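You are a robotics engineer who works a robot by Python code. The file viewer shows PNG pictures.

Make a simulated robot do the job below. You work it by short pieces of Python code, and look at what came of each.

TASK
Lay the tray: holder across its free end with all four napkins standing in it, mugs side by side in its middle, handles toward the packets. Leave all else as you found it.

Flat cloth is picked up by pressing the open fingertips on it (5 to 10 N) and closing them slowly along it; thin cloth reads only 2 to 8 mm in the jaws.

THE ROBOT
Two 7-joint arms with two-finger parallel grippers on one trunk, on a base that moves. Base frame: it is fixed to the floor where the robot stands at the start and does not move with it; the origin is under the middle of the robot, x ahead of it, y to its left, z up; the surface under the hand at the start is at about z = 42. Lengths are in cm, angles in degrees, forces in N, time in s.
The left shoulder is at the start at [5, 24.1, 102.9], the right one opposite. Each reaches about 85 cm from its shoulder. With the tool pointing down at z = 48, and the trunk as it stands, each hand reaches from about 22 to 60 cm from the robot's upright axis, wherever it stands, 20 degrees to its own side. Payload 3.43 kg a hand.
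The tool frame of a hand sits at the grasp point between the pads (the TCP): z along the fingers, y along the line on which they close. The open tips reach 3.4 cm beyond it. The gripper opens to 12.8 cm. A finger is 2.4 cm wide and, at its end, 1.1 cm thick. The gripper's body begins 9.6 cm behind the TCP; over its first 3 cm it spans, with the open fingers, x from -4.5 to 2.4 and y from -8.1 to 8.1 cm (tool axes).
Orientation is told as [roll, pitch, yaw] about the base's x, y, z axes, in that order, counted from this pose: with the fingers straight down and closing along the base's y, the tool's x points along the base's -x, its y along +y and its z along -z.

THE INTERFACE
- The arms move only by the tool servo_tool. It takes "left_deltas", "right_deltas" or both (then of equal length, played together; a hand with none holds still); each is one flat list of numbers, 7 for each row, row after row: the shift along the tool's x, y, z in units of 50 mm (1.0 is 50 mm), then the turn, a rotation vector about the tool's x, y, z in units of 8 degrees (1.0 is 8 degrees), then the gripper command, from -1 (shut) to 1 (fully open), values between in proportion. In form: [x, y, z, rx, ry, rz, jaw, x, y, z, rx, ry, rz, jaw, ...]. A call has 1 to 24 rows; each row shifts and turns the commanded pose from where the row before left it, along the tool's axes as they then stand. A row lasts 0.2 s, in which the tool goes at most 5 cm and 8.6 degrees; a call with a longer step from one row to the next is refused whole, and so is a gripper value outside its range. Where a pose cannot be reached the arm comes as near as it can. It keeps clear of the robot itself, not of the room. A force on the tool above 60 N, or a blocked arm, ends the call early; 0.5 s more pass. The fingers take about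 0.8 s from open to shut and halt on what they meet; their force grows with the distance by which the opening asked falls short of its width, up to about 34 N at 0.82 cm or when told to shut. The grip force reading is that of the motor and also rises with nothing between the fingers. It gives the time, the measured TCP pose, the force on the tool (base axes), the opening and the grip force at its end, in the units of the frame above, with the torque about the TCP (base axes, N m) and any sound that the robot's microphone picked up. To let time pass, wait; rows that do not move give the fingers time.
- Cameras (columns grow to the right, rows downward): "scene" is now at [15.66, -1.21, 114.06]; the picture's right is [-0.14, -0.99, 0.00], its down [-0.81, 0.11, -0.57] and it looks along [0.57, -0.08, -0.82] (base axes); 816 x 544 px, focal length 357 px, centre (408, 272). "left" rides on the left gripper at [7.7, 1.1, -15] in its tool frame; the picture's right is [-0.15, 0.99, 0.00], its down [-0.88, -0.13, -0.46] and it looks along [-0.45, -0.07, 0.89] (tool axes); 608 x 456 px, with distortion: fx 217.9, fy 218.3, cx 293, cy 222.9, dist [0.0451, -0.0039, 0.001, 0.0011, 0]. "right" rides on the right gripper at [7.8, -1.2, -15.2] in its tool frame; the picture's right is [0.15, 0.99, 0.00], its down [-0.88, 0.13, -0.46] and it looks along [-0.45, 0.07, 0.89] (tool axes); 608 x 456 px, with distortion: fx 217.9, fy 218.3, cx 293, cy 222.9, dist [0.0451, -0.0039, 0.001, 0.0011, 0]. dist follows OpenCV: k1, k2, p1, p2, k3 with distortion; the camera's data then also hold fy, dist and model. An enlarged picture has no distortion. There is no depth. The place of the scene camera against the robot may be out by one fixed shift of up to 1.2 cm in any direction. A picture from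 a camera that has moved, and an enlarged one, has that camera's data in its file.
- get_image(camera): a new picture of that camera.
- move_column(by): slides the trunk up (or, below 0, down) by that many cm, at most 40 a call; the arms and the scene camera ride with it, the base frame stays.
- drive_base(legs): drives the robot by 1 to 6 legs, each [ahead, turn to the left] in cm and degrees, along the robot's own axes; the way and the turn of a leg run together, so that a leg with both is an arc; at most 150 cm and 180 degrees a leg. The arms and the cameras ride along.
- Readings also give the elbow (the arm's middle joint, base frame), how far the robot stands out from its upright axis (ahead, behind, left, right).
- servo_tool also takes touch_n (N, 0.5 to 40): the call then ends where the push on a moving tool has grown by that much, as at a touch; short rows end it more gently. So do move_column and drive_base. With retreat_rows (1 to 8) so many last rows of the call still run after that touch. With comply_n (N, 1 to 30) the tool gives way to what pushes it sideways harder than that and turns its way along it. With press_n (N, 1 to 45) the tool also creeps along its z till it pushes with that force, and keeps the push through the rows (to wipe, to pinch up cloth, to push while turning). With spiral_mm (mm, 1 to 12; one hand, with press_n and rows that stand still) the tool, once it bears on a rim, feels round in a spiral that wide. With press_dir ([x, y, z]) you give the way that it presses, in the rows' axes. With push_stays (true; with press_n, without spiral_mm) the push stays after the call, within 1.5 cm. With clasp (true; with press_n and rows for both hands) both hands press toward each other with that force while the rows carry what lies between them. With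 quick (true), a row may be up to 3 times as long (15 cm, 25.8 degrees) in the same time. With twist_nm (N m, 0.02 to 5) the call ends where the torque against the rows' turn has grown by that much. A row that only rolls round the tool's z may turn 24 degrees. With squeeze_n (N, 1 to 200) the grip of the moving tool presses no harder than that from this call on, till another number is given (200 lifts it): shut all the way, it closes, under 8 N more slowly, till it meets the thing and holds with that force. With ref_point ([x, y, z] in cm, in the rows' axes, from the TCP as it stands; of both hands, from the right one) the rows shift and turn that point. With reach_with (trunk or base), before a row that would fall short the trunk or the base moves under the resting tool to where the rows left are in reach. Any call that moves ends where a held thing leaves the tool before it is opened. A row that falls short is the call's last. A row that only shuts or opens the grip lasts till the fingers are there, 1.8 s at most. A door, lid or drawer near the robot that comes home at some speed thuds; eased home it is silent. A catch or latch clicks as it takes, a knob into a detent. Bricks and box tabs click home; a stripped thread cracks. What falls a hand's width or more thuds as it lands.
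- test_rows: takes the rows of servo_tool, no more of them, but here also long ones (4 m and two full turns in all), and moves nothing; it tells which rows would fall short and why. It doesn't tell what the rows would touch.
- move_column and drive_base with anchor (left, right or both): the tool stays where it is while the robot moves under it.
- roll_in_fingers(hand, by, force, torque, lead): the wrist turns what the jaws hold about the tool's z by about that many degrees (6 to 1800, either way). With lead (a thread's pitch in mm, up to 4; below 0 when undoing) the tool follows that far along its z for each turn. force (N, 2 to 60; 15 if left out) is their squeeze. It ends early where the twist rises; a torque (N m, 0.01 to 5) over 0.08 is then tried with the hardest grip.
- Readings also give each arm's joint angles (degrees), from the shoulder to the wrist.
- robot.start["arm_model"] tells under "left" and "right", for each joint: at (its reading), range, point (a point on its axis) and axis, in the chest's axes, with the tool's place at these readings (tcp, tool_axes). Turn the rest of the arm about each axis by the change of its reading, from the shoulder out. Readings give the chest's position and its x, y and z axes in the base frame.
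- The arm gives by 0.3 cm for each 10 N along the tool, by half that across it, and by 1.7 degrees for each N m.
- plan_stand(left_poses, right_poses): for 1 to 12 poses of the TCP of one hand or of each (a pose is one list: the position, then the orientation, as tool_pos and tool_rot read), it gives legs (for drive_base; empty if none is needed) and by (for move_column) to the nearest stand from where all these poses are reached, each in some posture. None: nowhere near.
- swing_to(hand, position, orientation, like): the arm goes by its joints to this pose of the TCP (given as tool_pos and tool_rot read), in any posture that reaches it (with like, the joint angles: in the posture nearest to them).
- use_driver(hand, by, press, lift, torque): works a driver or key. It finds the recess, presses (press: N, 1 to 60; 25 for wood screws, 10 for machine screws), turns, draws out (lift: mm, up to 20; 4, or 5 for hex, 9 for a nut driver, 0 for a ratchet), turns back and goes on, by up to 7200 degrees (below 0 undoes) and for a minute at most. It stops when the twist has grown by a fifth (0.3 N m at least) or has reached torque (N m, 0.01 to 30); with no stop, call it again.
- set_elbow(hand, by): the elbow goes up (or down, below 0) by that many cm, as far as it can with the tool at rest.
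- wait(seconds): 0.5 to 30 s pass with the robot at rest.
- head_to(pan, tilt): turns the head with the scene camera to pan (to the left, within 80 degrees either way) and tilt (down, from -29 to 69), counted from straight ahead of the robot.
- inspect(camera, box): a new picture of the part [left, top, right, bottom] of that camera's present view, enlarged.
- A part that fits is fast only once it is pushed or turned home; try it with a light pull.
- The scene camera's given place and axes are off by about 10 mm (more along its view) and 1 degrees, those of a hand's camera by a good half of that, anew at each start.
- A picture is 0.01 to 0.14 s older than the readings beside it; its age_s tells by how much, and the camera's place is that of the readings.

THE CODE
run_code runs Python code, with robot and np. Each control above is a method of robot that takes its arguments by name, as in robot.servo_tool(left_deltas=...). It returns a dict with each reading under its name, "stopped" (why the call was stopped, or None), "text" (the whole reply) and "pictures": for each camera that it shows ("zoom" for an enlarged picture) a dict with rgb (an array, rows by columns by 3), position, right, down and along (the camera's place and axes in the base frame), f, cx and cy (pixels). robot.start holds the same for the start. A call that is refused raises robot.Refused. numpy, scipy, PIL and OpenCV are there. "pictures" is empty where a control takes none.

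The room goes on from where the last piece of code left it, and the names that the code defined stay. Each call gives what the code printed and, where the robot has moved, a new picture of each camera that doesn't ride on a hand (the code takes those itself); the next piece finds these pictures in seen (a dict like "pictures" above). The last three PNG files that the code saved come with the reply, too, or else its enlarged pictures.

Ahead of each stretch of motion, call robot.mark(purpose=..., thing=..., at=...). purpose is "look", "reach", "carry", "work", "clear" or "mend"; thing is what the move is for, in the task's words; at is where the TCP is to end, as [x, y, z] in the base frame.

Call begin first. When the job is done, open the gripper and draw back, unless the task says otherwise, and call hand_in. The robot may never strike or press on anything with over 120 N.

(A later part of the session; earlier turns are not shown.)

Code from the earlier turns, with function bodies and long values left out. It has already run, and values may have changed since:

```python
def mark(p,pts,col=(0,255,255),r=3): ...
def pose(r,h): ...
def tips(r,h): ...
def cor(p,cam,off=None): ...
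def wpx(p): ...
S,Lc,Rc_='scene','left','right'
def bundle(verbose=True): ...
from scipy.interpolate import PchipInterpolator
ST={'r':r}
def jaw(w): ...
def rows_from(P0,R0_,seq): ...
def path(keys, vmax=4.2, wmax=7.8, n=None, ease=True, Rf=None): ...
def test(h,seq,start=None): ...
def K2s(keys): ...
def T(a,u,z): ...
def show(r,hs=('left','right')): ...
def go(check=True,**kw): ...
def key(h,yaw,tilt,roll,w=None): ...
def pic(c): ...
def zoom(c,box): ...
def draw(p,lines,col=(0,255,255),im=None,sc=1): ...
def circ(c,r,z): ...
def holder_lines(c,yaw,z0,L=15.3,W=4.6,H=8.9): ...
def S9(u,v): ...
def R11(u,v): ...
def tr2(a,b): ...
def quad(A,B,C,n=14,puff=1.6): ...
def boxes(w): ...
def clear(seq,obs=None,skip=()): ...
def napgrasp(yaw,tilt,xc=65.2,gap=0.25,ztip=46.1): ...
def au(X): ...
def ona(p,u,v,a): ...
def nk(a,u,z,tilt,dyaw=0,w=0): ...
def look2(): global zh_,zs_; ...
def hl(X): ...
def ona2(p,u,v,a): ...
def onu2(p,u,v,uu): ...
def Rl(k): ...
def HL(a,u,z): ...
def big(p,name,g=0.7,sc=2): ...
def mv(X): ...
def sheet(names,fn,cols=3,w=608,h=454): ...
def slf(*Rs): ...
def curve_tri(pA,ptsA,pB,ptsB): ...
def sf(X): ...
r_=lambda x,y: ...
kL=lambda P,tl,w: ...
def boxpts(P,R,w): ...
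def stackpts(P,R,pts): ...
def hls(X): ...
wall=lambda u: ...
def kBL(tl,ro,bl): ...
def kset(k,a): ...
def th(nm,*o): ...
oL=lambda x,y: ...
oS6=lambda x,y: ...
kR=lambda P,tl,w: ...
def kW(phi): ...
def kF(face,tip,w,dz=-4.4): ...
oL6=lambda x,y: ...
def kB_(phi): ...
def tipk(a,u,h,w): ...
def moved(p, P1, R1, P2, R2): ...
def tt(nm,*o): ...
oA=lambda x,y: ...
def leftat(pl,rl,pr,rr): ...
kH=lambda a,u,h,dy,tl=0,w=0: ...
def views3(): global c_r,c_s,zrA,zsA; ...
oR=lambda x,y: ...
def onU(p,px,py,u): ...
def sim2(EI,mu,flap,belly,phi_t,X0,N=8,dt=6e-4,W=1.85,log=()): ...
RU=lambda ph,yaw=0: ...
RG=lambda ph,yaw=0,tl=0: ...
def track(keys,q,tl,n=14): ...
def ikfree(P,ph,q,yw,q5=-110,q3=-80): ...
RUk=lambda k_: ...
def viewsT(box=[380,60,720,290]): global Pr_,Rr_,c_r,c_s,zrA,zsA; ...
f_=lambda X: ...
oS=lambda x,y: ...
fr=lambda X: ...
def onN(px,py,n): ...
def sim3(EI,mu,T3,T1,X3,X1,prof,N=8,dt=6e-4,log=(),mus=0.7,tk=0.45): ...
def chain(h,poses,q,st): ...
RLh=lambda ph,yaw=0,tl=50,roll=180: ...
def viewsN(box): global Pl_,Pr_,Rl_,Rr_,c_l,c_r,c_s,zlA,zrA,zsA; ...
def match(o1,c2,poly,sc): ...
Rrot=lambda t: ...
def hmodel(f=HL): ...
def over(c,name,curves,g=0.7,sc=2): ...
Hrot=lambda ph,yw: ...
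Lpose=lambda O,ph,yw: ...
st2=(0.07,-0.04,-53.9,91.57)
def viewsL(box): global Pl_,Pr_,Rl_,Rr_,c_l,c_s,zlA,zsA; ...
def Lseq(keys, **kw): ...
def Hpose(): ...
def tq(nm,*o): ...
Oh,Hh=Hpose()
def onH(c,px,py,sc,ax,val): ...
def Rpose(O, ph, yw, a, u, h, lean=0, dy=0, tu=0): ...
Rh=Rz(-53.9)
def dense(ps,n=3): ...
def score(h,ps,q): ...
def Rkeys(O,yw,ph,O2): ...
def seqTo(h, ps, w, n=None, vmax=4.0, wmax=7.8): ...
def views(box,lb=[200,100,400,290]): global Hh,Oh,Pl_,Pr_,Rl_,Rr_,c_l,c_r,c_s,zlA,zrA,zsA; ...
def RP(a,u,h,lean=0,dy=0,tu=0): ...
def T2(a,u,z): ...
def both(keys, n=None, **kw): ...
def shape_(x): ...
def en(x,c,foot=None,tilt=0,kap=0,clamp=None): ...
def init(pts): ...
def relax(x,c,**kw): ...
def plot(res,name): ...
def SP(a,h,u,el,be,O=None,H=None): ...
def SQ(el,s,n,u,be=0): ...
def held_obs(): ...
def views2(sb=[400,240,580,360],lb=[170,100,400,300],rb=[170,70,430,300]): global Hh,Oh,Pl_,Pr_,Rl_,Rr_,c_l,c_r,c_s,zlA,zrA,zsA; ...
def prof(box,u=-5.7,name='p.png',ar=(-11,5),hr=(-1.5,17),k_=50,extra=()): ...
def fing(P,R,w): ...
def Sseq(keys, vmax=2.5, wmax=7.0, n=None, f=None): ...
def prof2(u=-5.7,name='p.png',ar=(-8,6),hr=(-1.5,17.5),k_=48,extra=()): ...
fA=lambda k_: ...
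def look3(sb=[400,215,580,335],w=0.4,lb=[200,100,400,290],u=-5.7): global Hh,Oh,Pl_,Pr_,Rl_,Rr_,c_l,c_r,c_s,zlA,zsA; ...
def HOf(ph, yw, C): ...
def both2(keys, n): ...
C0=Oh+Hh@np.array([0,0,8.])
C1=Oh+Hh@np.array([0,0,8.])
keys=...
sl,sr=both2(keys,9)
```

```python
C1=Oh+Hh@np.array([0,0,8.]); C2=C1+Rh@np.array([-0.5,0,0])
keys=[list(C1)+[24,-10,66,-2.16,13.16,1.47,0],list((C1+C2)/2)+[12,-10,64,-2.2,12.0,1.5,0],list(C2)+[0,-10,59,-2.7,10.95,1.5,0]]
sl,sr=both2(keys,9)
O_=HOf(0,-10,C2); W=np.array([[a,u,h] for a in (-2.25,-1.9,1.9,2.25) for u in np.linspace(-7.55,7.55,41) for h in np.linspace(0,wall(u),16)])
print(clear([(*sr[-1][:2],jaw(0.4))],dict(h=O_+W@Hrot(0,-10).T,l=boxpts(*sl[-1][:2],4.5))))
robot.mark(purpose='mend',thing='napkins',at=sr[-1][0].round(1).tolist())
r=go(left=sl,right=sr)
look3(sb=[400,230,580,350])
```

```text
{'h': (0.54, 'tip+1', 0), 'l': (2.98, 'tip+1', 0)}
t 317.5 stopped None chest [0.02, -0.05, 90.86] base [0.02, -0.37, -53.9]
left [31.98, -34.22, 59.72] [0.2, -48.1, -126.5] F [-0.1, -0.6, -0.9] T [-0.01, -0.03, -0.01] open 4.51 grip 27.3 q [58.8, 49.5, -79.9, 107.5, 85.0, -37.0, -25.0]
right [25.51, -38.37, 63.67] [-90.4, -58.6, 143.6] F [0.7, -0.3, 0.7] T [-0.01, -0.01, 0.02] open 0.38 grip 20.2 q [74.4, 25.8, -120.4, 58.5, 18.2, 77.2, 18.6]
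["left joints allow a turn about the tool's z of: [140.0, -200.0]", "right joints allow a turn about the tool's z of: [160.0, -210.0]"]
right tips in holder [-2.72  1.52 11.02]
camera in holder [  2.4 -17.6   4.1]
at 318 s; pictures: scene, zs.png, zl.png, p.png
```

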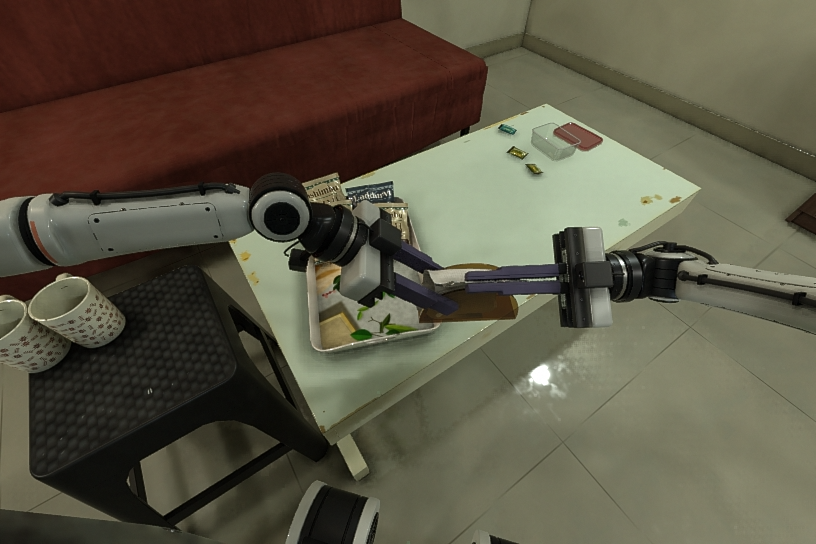

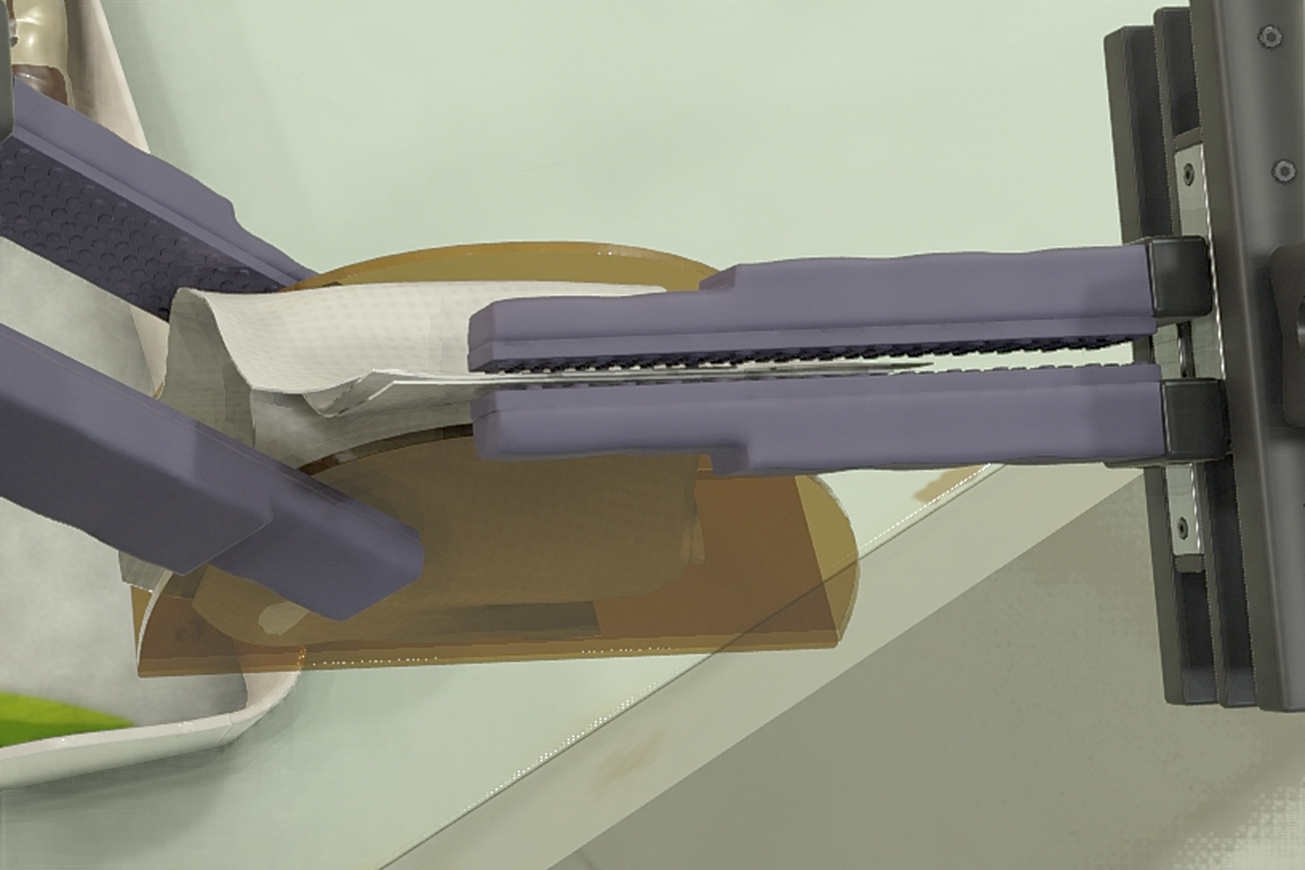

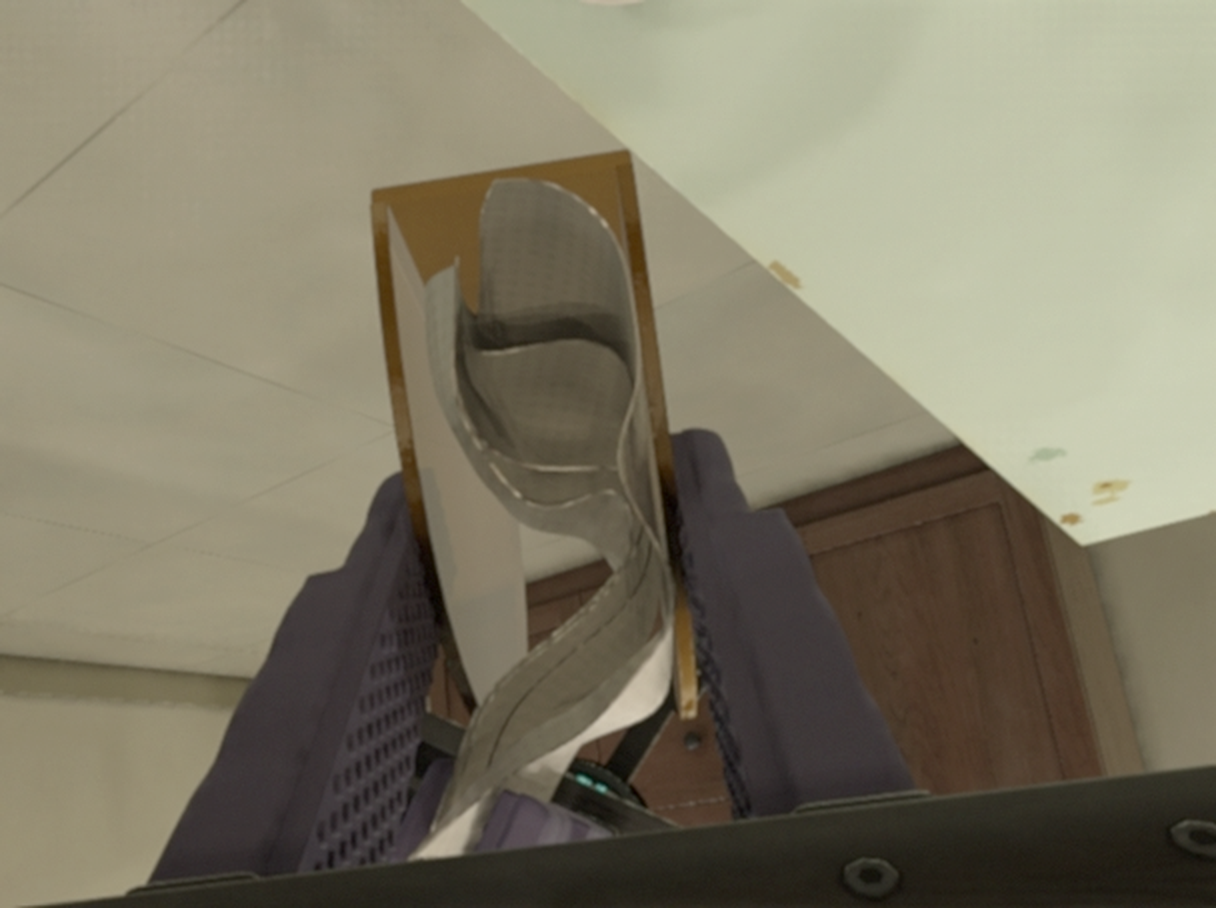

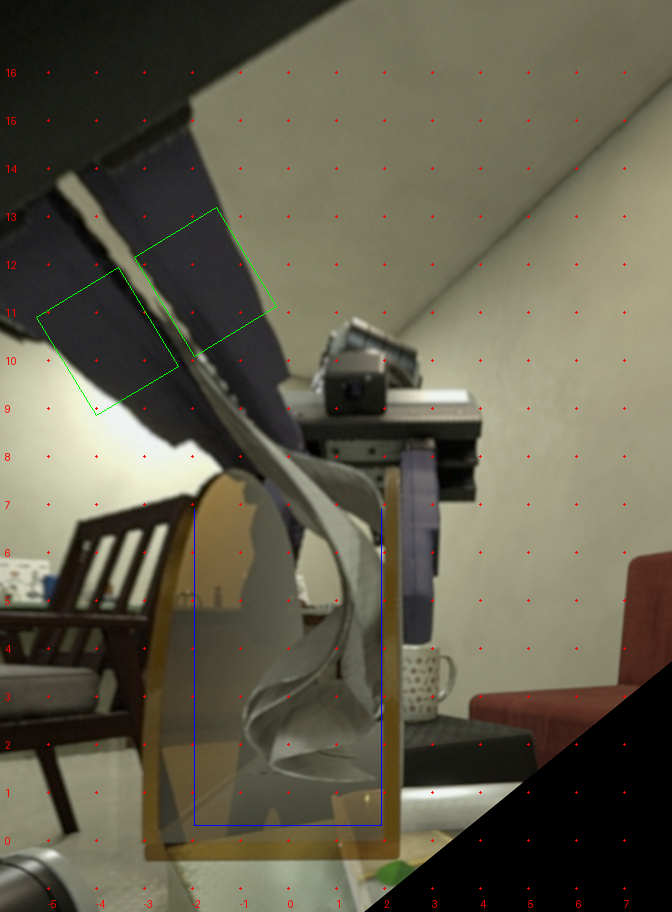

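```python
P,R=pose(ST['r'],'right')
robot.mark(purpose='mend',thing='napkins',at=P.round(1).tolist())
r=go(right=[(P,R,jaw(w)) for w in (0.8,1.0,1.1,1.1)])
look3(sb=[400,230,580,350],w=1.1)
```

```text
t 319.0 stopped None chest [0.02, -0.04, 90.86] base [0.02, -0.37, -53.9]
right [25.52, -38.36, 63.65] [-90.4, -58.6, 143.7] F [-0.4, 0.0, -0.1] T [0.02, 0.03, 0.01] open 1.07 grip 0.1 q [74.4, 25.8, -120.3, 58.5, 18.2, 77.2, 18.6]
["right joints allow a turn about the tool's z of: [160.0, -210.0]"]
right tips in holder [-2.72  1.52 11.04]
camera in holder [  2.4 -17.6   4.1]
at 319 s; pictures: scene, zs.png, zl.png, p.png
```

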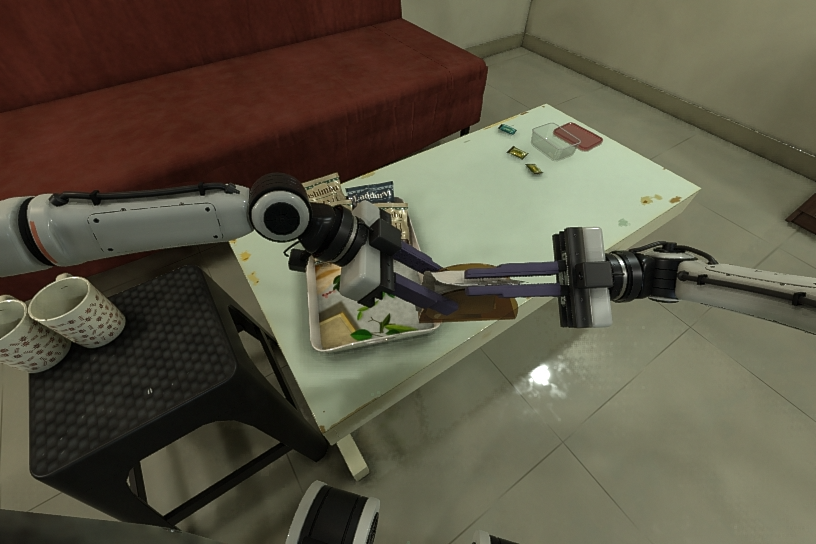

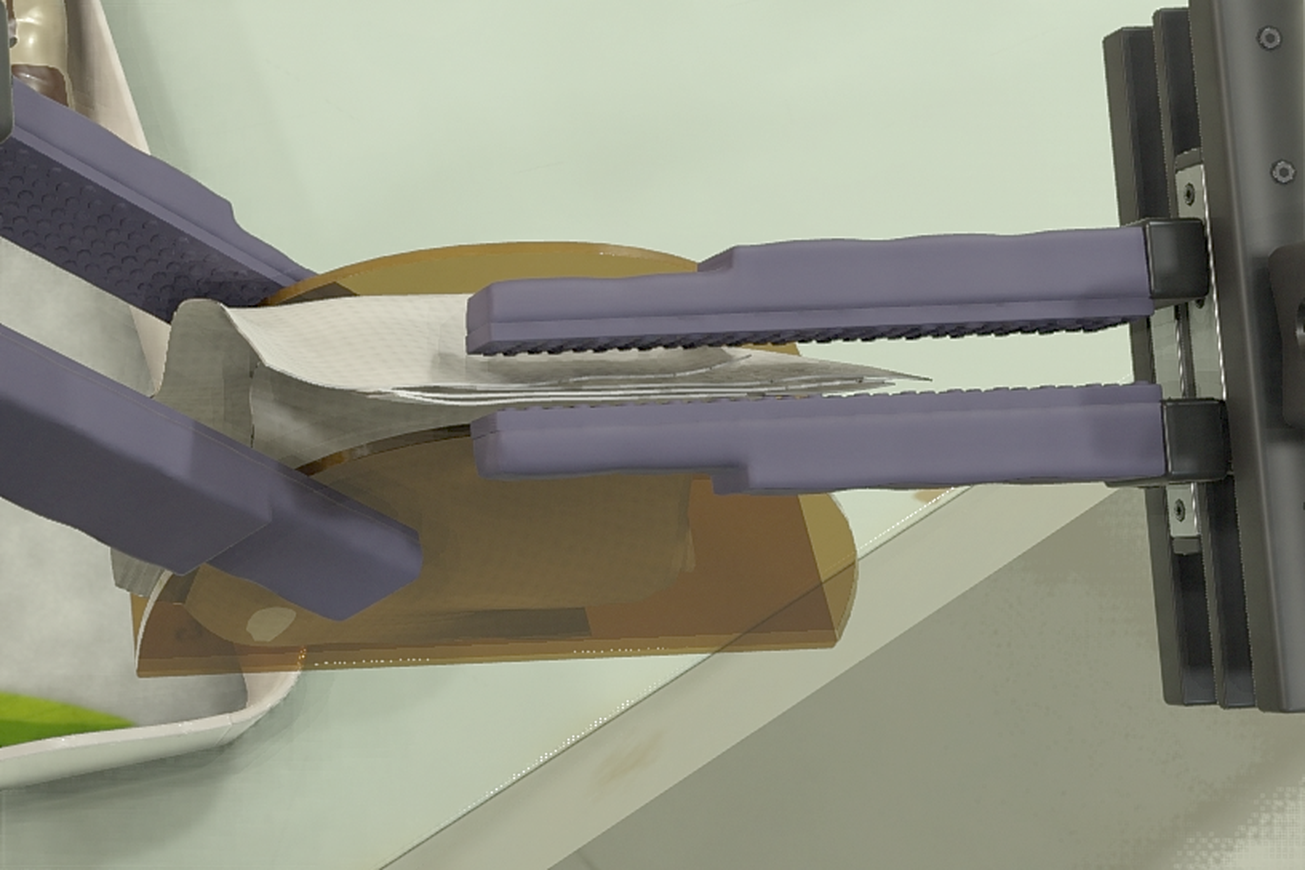

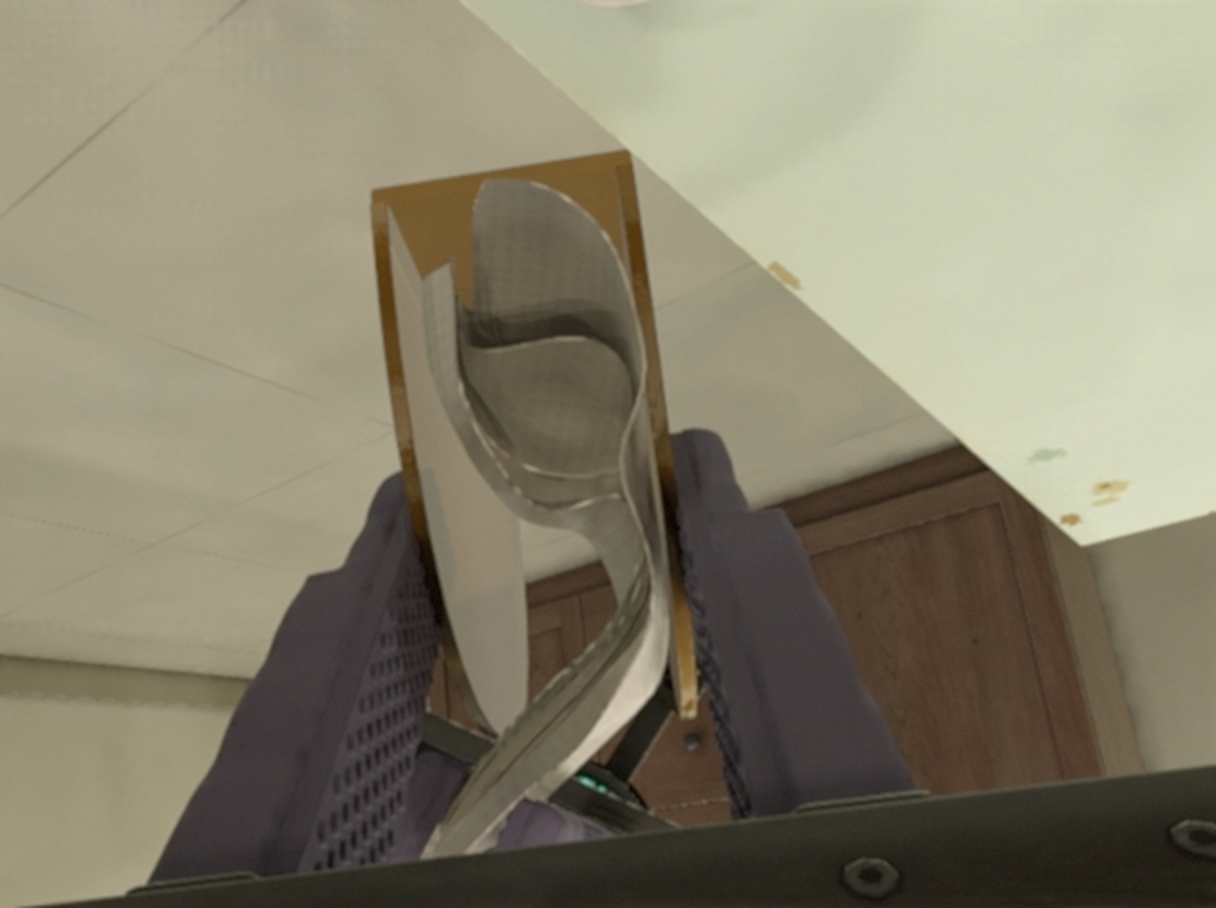

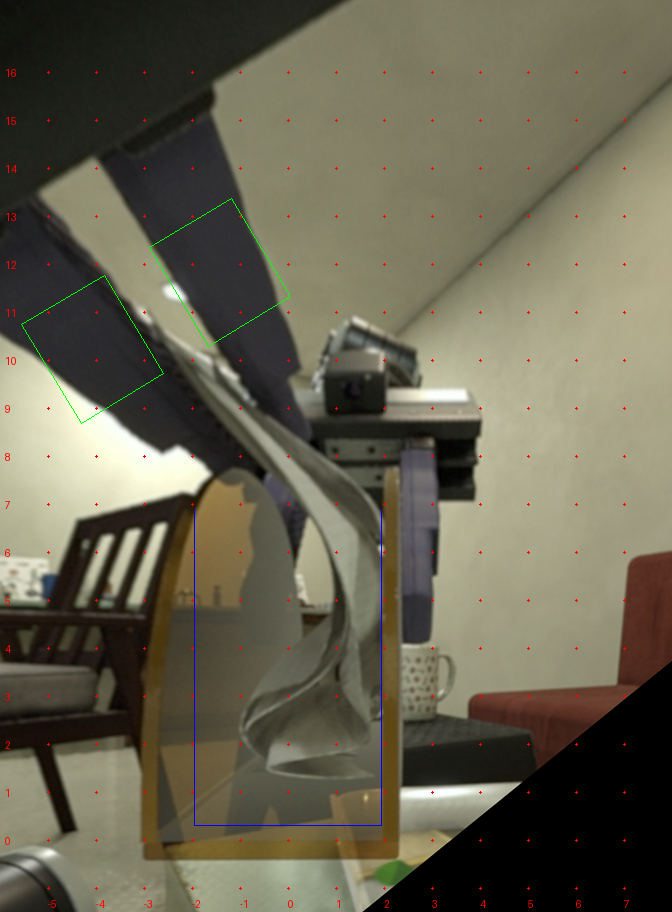

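```python
P,R=pose(ST['r'],'right')
robot.mark(purpose='clear',thing='napkins',at=P.round(1).tolist())
r=go(right=[(P,R,jaw(w)) for w in (1.6,2.2,2.8,3.4,4.0,4.0)])
look3(sb=[400,230,580,350],w=4.0)
```

```text
t 320.8 stopped None chest [0.02, -0.04, 90.86] base [0.02, -0.37, -53.9]
right [25.52, -38.36, 63.64] [-90.4, -58.6, 143.6] F [-0.2, 0.4, -0.2] T [0.02, 0.02, 0.03] open 4.0 grip 0.0 q [74.4, 25.8, -120.3, 58.4, 18.2, 77.2, 18.6]
["right joints allow a turn about the tool's z of: [160.0, -210.0]"]
right tips in holder [-2.71  1.53 11.02]
camera in holder [  2.4 -17.6   4.1]
at 321 s; pictures: scene, zs.png, zl.png, p.png
```

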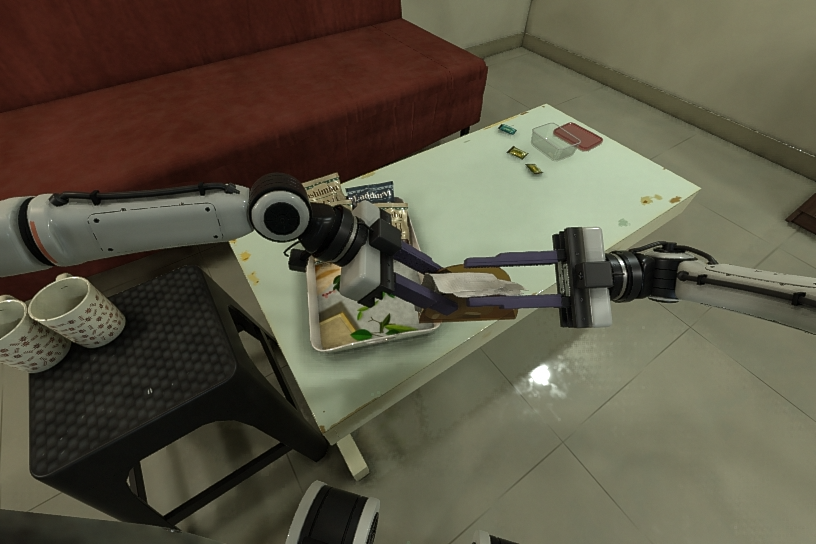

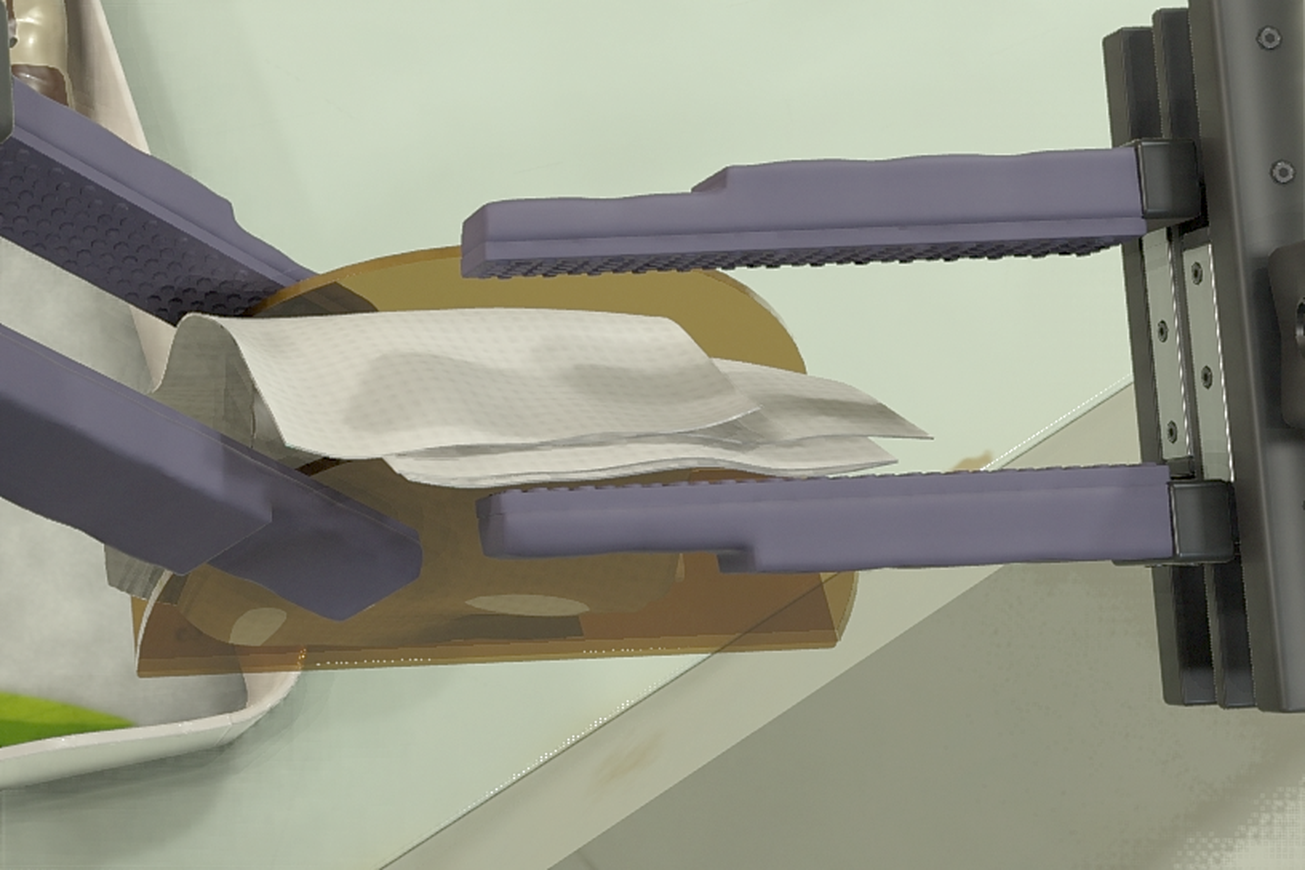

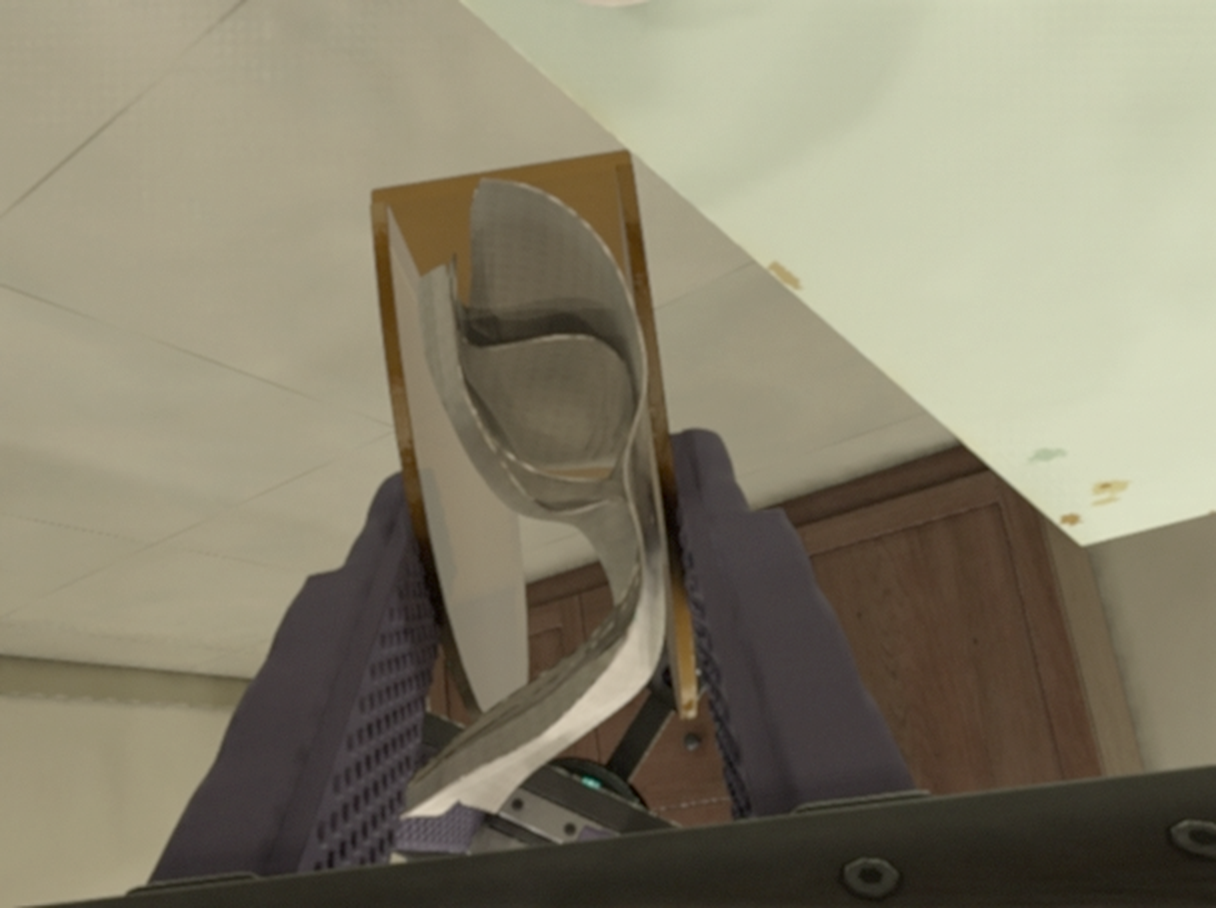

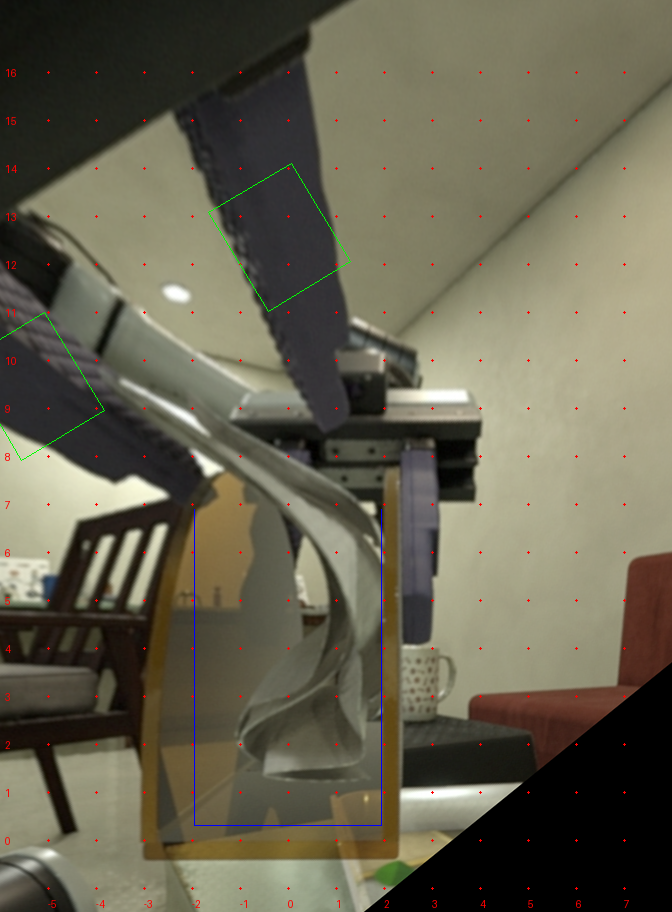

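```python
zsA=zoom('scene',[410,250,540,330]); big(zsA,'zs.png',0.6,1.6); c_s=cor(zsA,S)
zrA=zoom('right',[230,110,400,290]); big(zrA,'zr.png',0.6,1.9); c_r=cor(zrA,Rc_)
zlA=zoom('left',[230,190,350,290]); big(zlA,'zl.png',0.7,2); c_l=cor(zlA,Lc)
```

```text
at 321 s; pictures: zs.png, zr.png, zl.png
```

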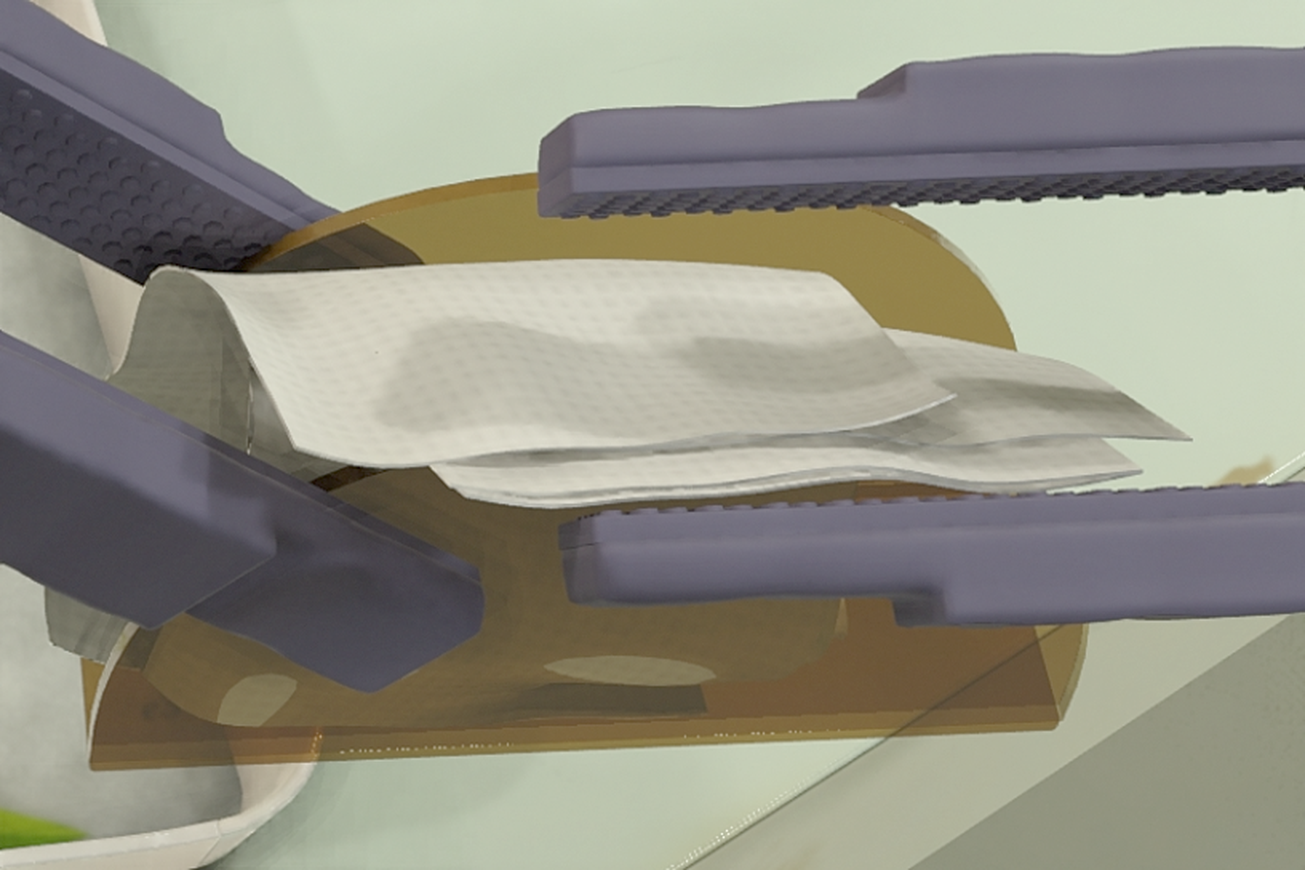

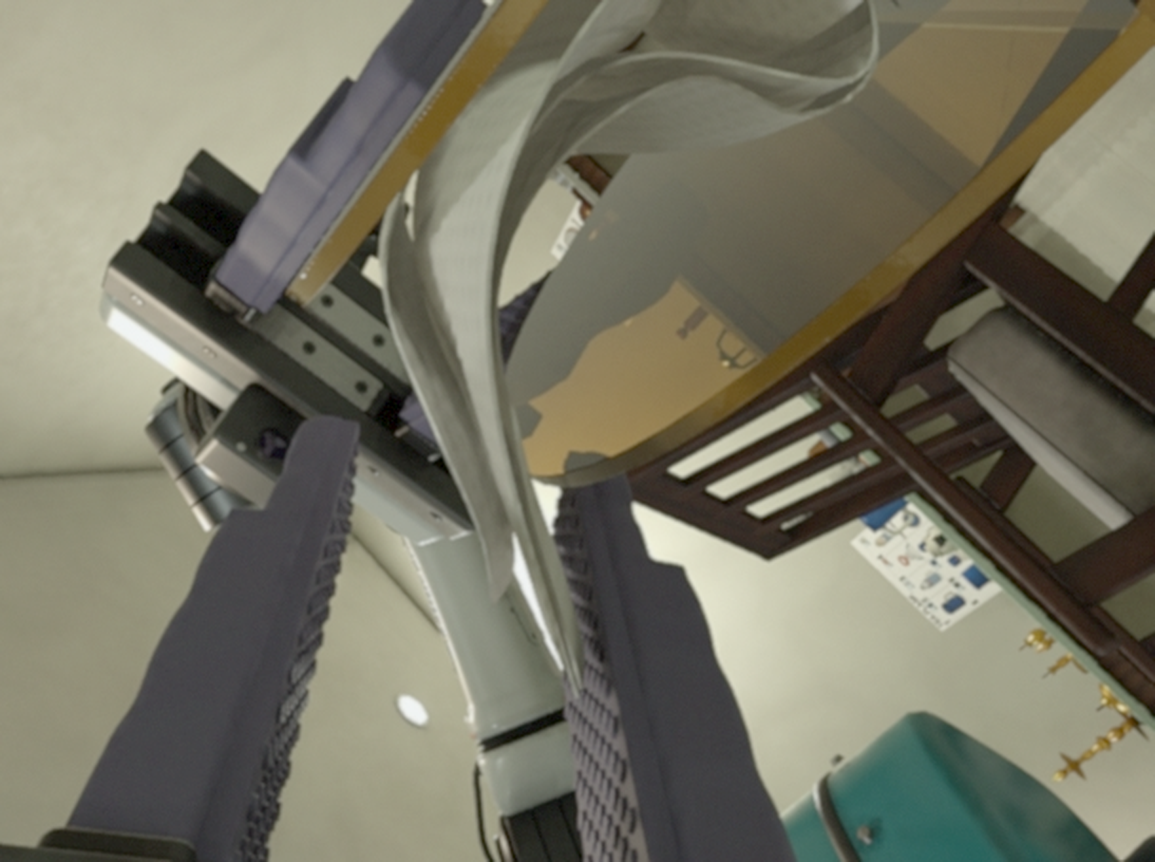

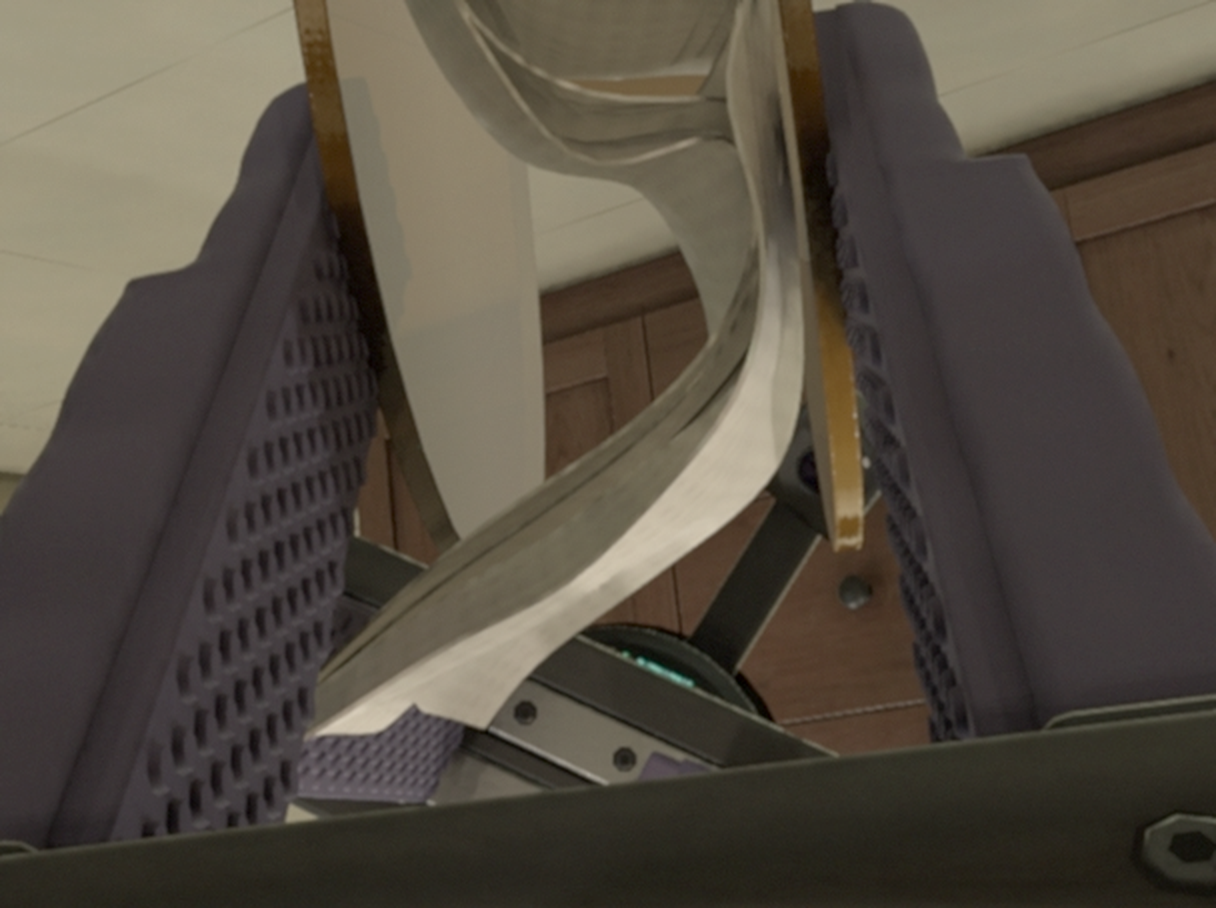

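```python
tq('far -u',oS(955,397),oR(497,601)); tq('far -u L',oS(955,397),oL(490,730))
tq('3rd -u',oS(1191,439),oR(572,690)); tq('near -u',oS(1143,471),oR(582,695))
for h in (9.5,10,10.5):
    print(h,[onH(c_s,*p,1.6,2,h)[:2].tolist() for p in ((296,446),(400,467),(680,436),(466,496),(560,507),(860,481),(1050,492))])
print('wall top',onH(c_s,340,478,1.6,0,-2.1), 'feet',onH(c_s,50,645,1.6,2,0.4),onH(c_s,707,714,1.6,2,0.4))
over(c_s,'o1.png',hmodel(lambda a,u,z:Oh+Hh@np.array([a,u,z])),0.7,1.4)
```

```text
far -u [-3.03 -3.26 10.38] [0.01, 0.01]
far -u L [-2.73 -3.41 10.09] [0.1, 0.1]
3rd -u [-3.22 -6.69  9.29] [0.06, 0.06]
near -u [-3.91 -5.74  9.71] [0.01, 0.01]
9.5 [[-2.76, 5.39], [-3.17, 4.05], [-2.87, 0.23], [-3.68, 3.23], [-3.92, 2.01], [-3.72, -2.03], [-4.03, -4.51]]
10 [[-3.1, 5.47], [-3.51, 4.14], [-3.21, 0.37], [-4.02, 3.33], [-4.25, 2.13], [-4.05, -1.86], [-4.36, -4.31]]
10.5 [[-3.45, 5.54], [-3.85, 4.23], [-3.56, 0.51], [-4.35, 3.43], [-4.58, 2.25], [-4.39, -1.7], [-4.69, -4.11]]
wall top [-2.1   4.58  7.72] feet [-0.08  8.36  0.4 ] [-1.88 -1.79  0.4 ]
at 321 s; pictures: o1.png
```

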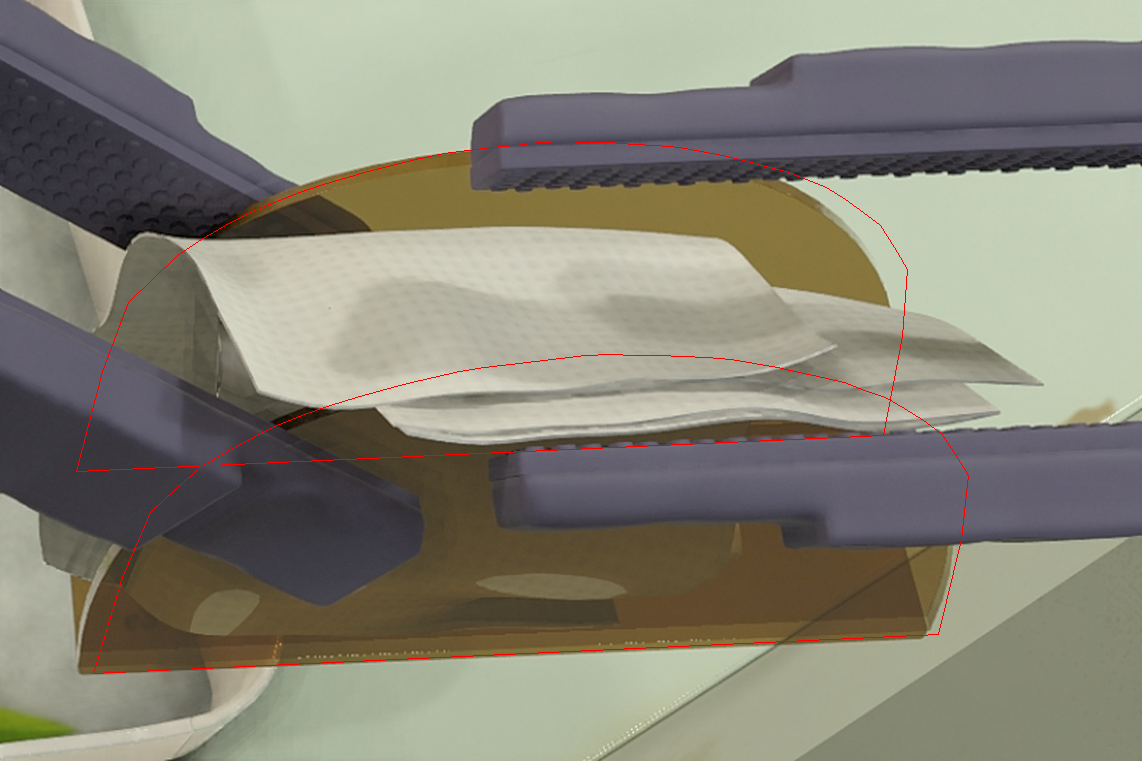

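```python
def cen(el,fa,fh,w): e=np.radians(el); return [el,fa+w/2*np.sin(e),fh+w/2*np.cos(e),1.5,w]
keys=[cen(59,-4.43,9.99,4.0),cen(70,-4.9,10.1,7.0),cen(80,-4.9,10.3,8.4),cen(90,-4.3,10.35,8.4),cen(92,-2.75,10.4,8.4)]
seq=Sseq(keys,vmax=1.0,wmax=6,f=fA); ob=held_obs()
top=np.array([[a,u,h] for a,h in ((-3,10.4),(-2,10),(-1,9.4),(0,8.8),(1,8.2),(1.8,7.3)) for u in np.linspace(-6,5,12)])
print(len(seq),clear(seq,ob)); 
for s_ in seq: print(clear([s_],dict(t=Oh+top@Hh.T))['t'][:2],round((s_[2]+1)*6.4,1),end=' ')
```

```text
9 {'holder': (0.54, 'tip+1', 8), 'left': (2.79, 'tip+1', 0), 'table': (12.1, 'cam', 8), 'rim': (15.83, 'tip+1', 0), 'packets': (22.94, 'tip-1', 8)}
(1.6, 'fing+1') 4.9 (1.81, 'tip+1') 6.3 (1.92, 'fing+1') 7.3 (1.99, 'fing+1') 8.2 (1.77, 'fing+1') 8.4 (1.49, 'tip+1') 8.4 (0.94, 'fing+1') 8.4 (0.19, 'fing+1') 8.4 (-0.25, 'tip+1') 8.4
at 321 s; pictures: none, as the robot has not moved
```

```python
s1=Sseq(keys[:4],vmax=1.0,wmax=6,f=fA,n=7)
s1=[(P,R,s1[min(i+1,len(s1)-1)][2]) for i,(P,R,j) in enumerate(s1)]
s2=Sseq(keys[3:],f=fA,n=4)
robot.mark(purpose='mend',thing='napkins',at=s2[-1][0].round(1).tolist())
r=go(right=s1+s2,squeeze_n=200)
look3(sb=[410,250,540,330],w=8.4)
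```

```text
t 323.4 stopped None chest [0.12, 0.04, 91.09] base [0.02, -0.37, -53.9]
right [28.84, -40.77, 62.93] [86.3, -88.2, -32.5] F [0.2, -0.4, -0.3] T [0.02, 0.01, -0.01] open 8.35 grip 0.0 q [70.8, 14.4, -121.2, 35.9, 20.8, 87.6, 55.8]
["right joints allow a turn about the tool's z of: [120.0, -240.0]"]
right tips in holder [ 1.35  1.56 10.28]
camera in holder [  2.1 -17.7   1.7]
at 324 s; pictures: scene, zs.png, zl.png, p.png
```

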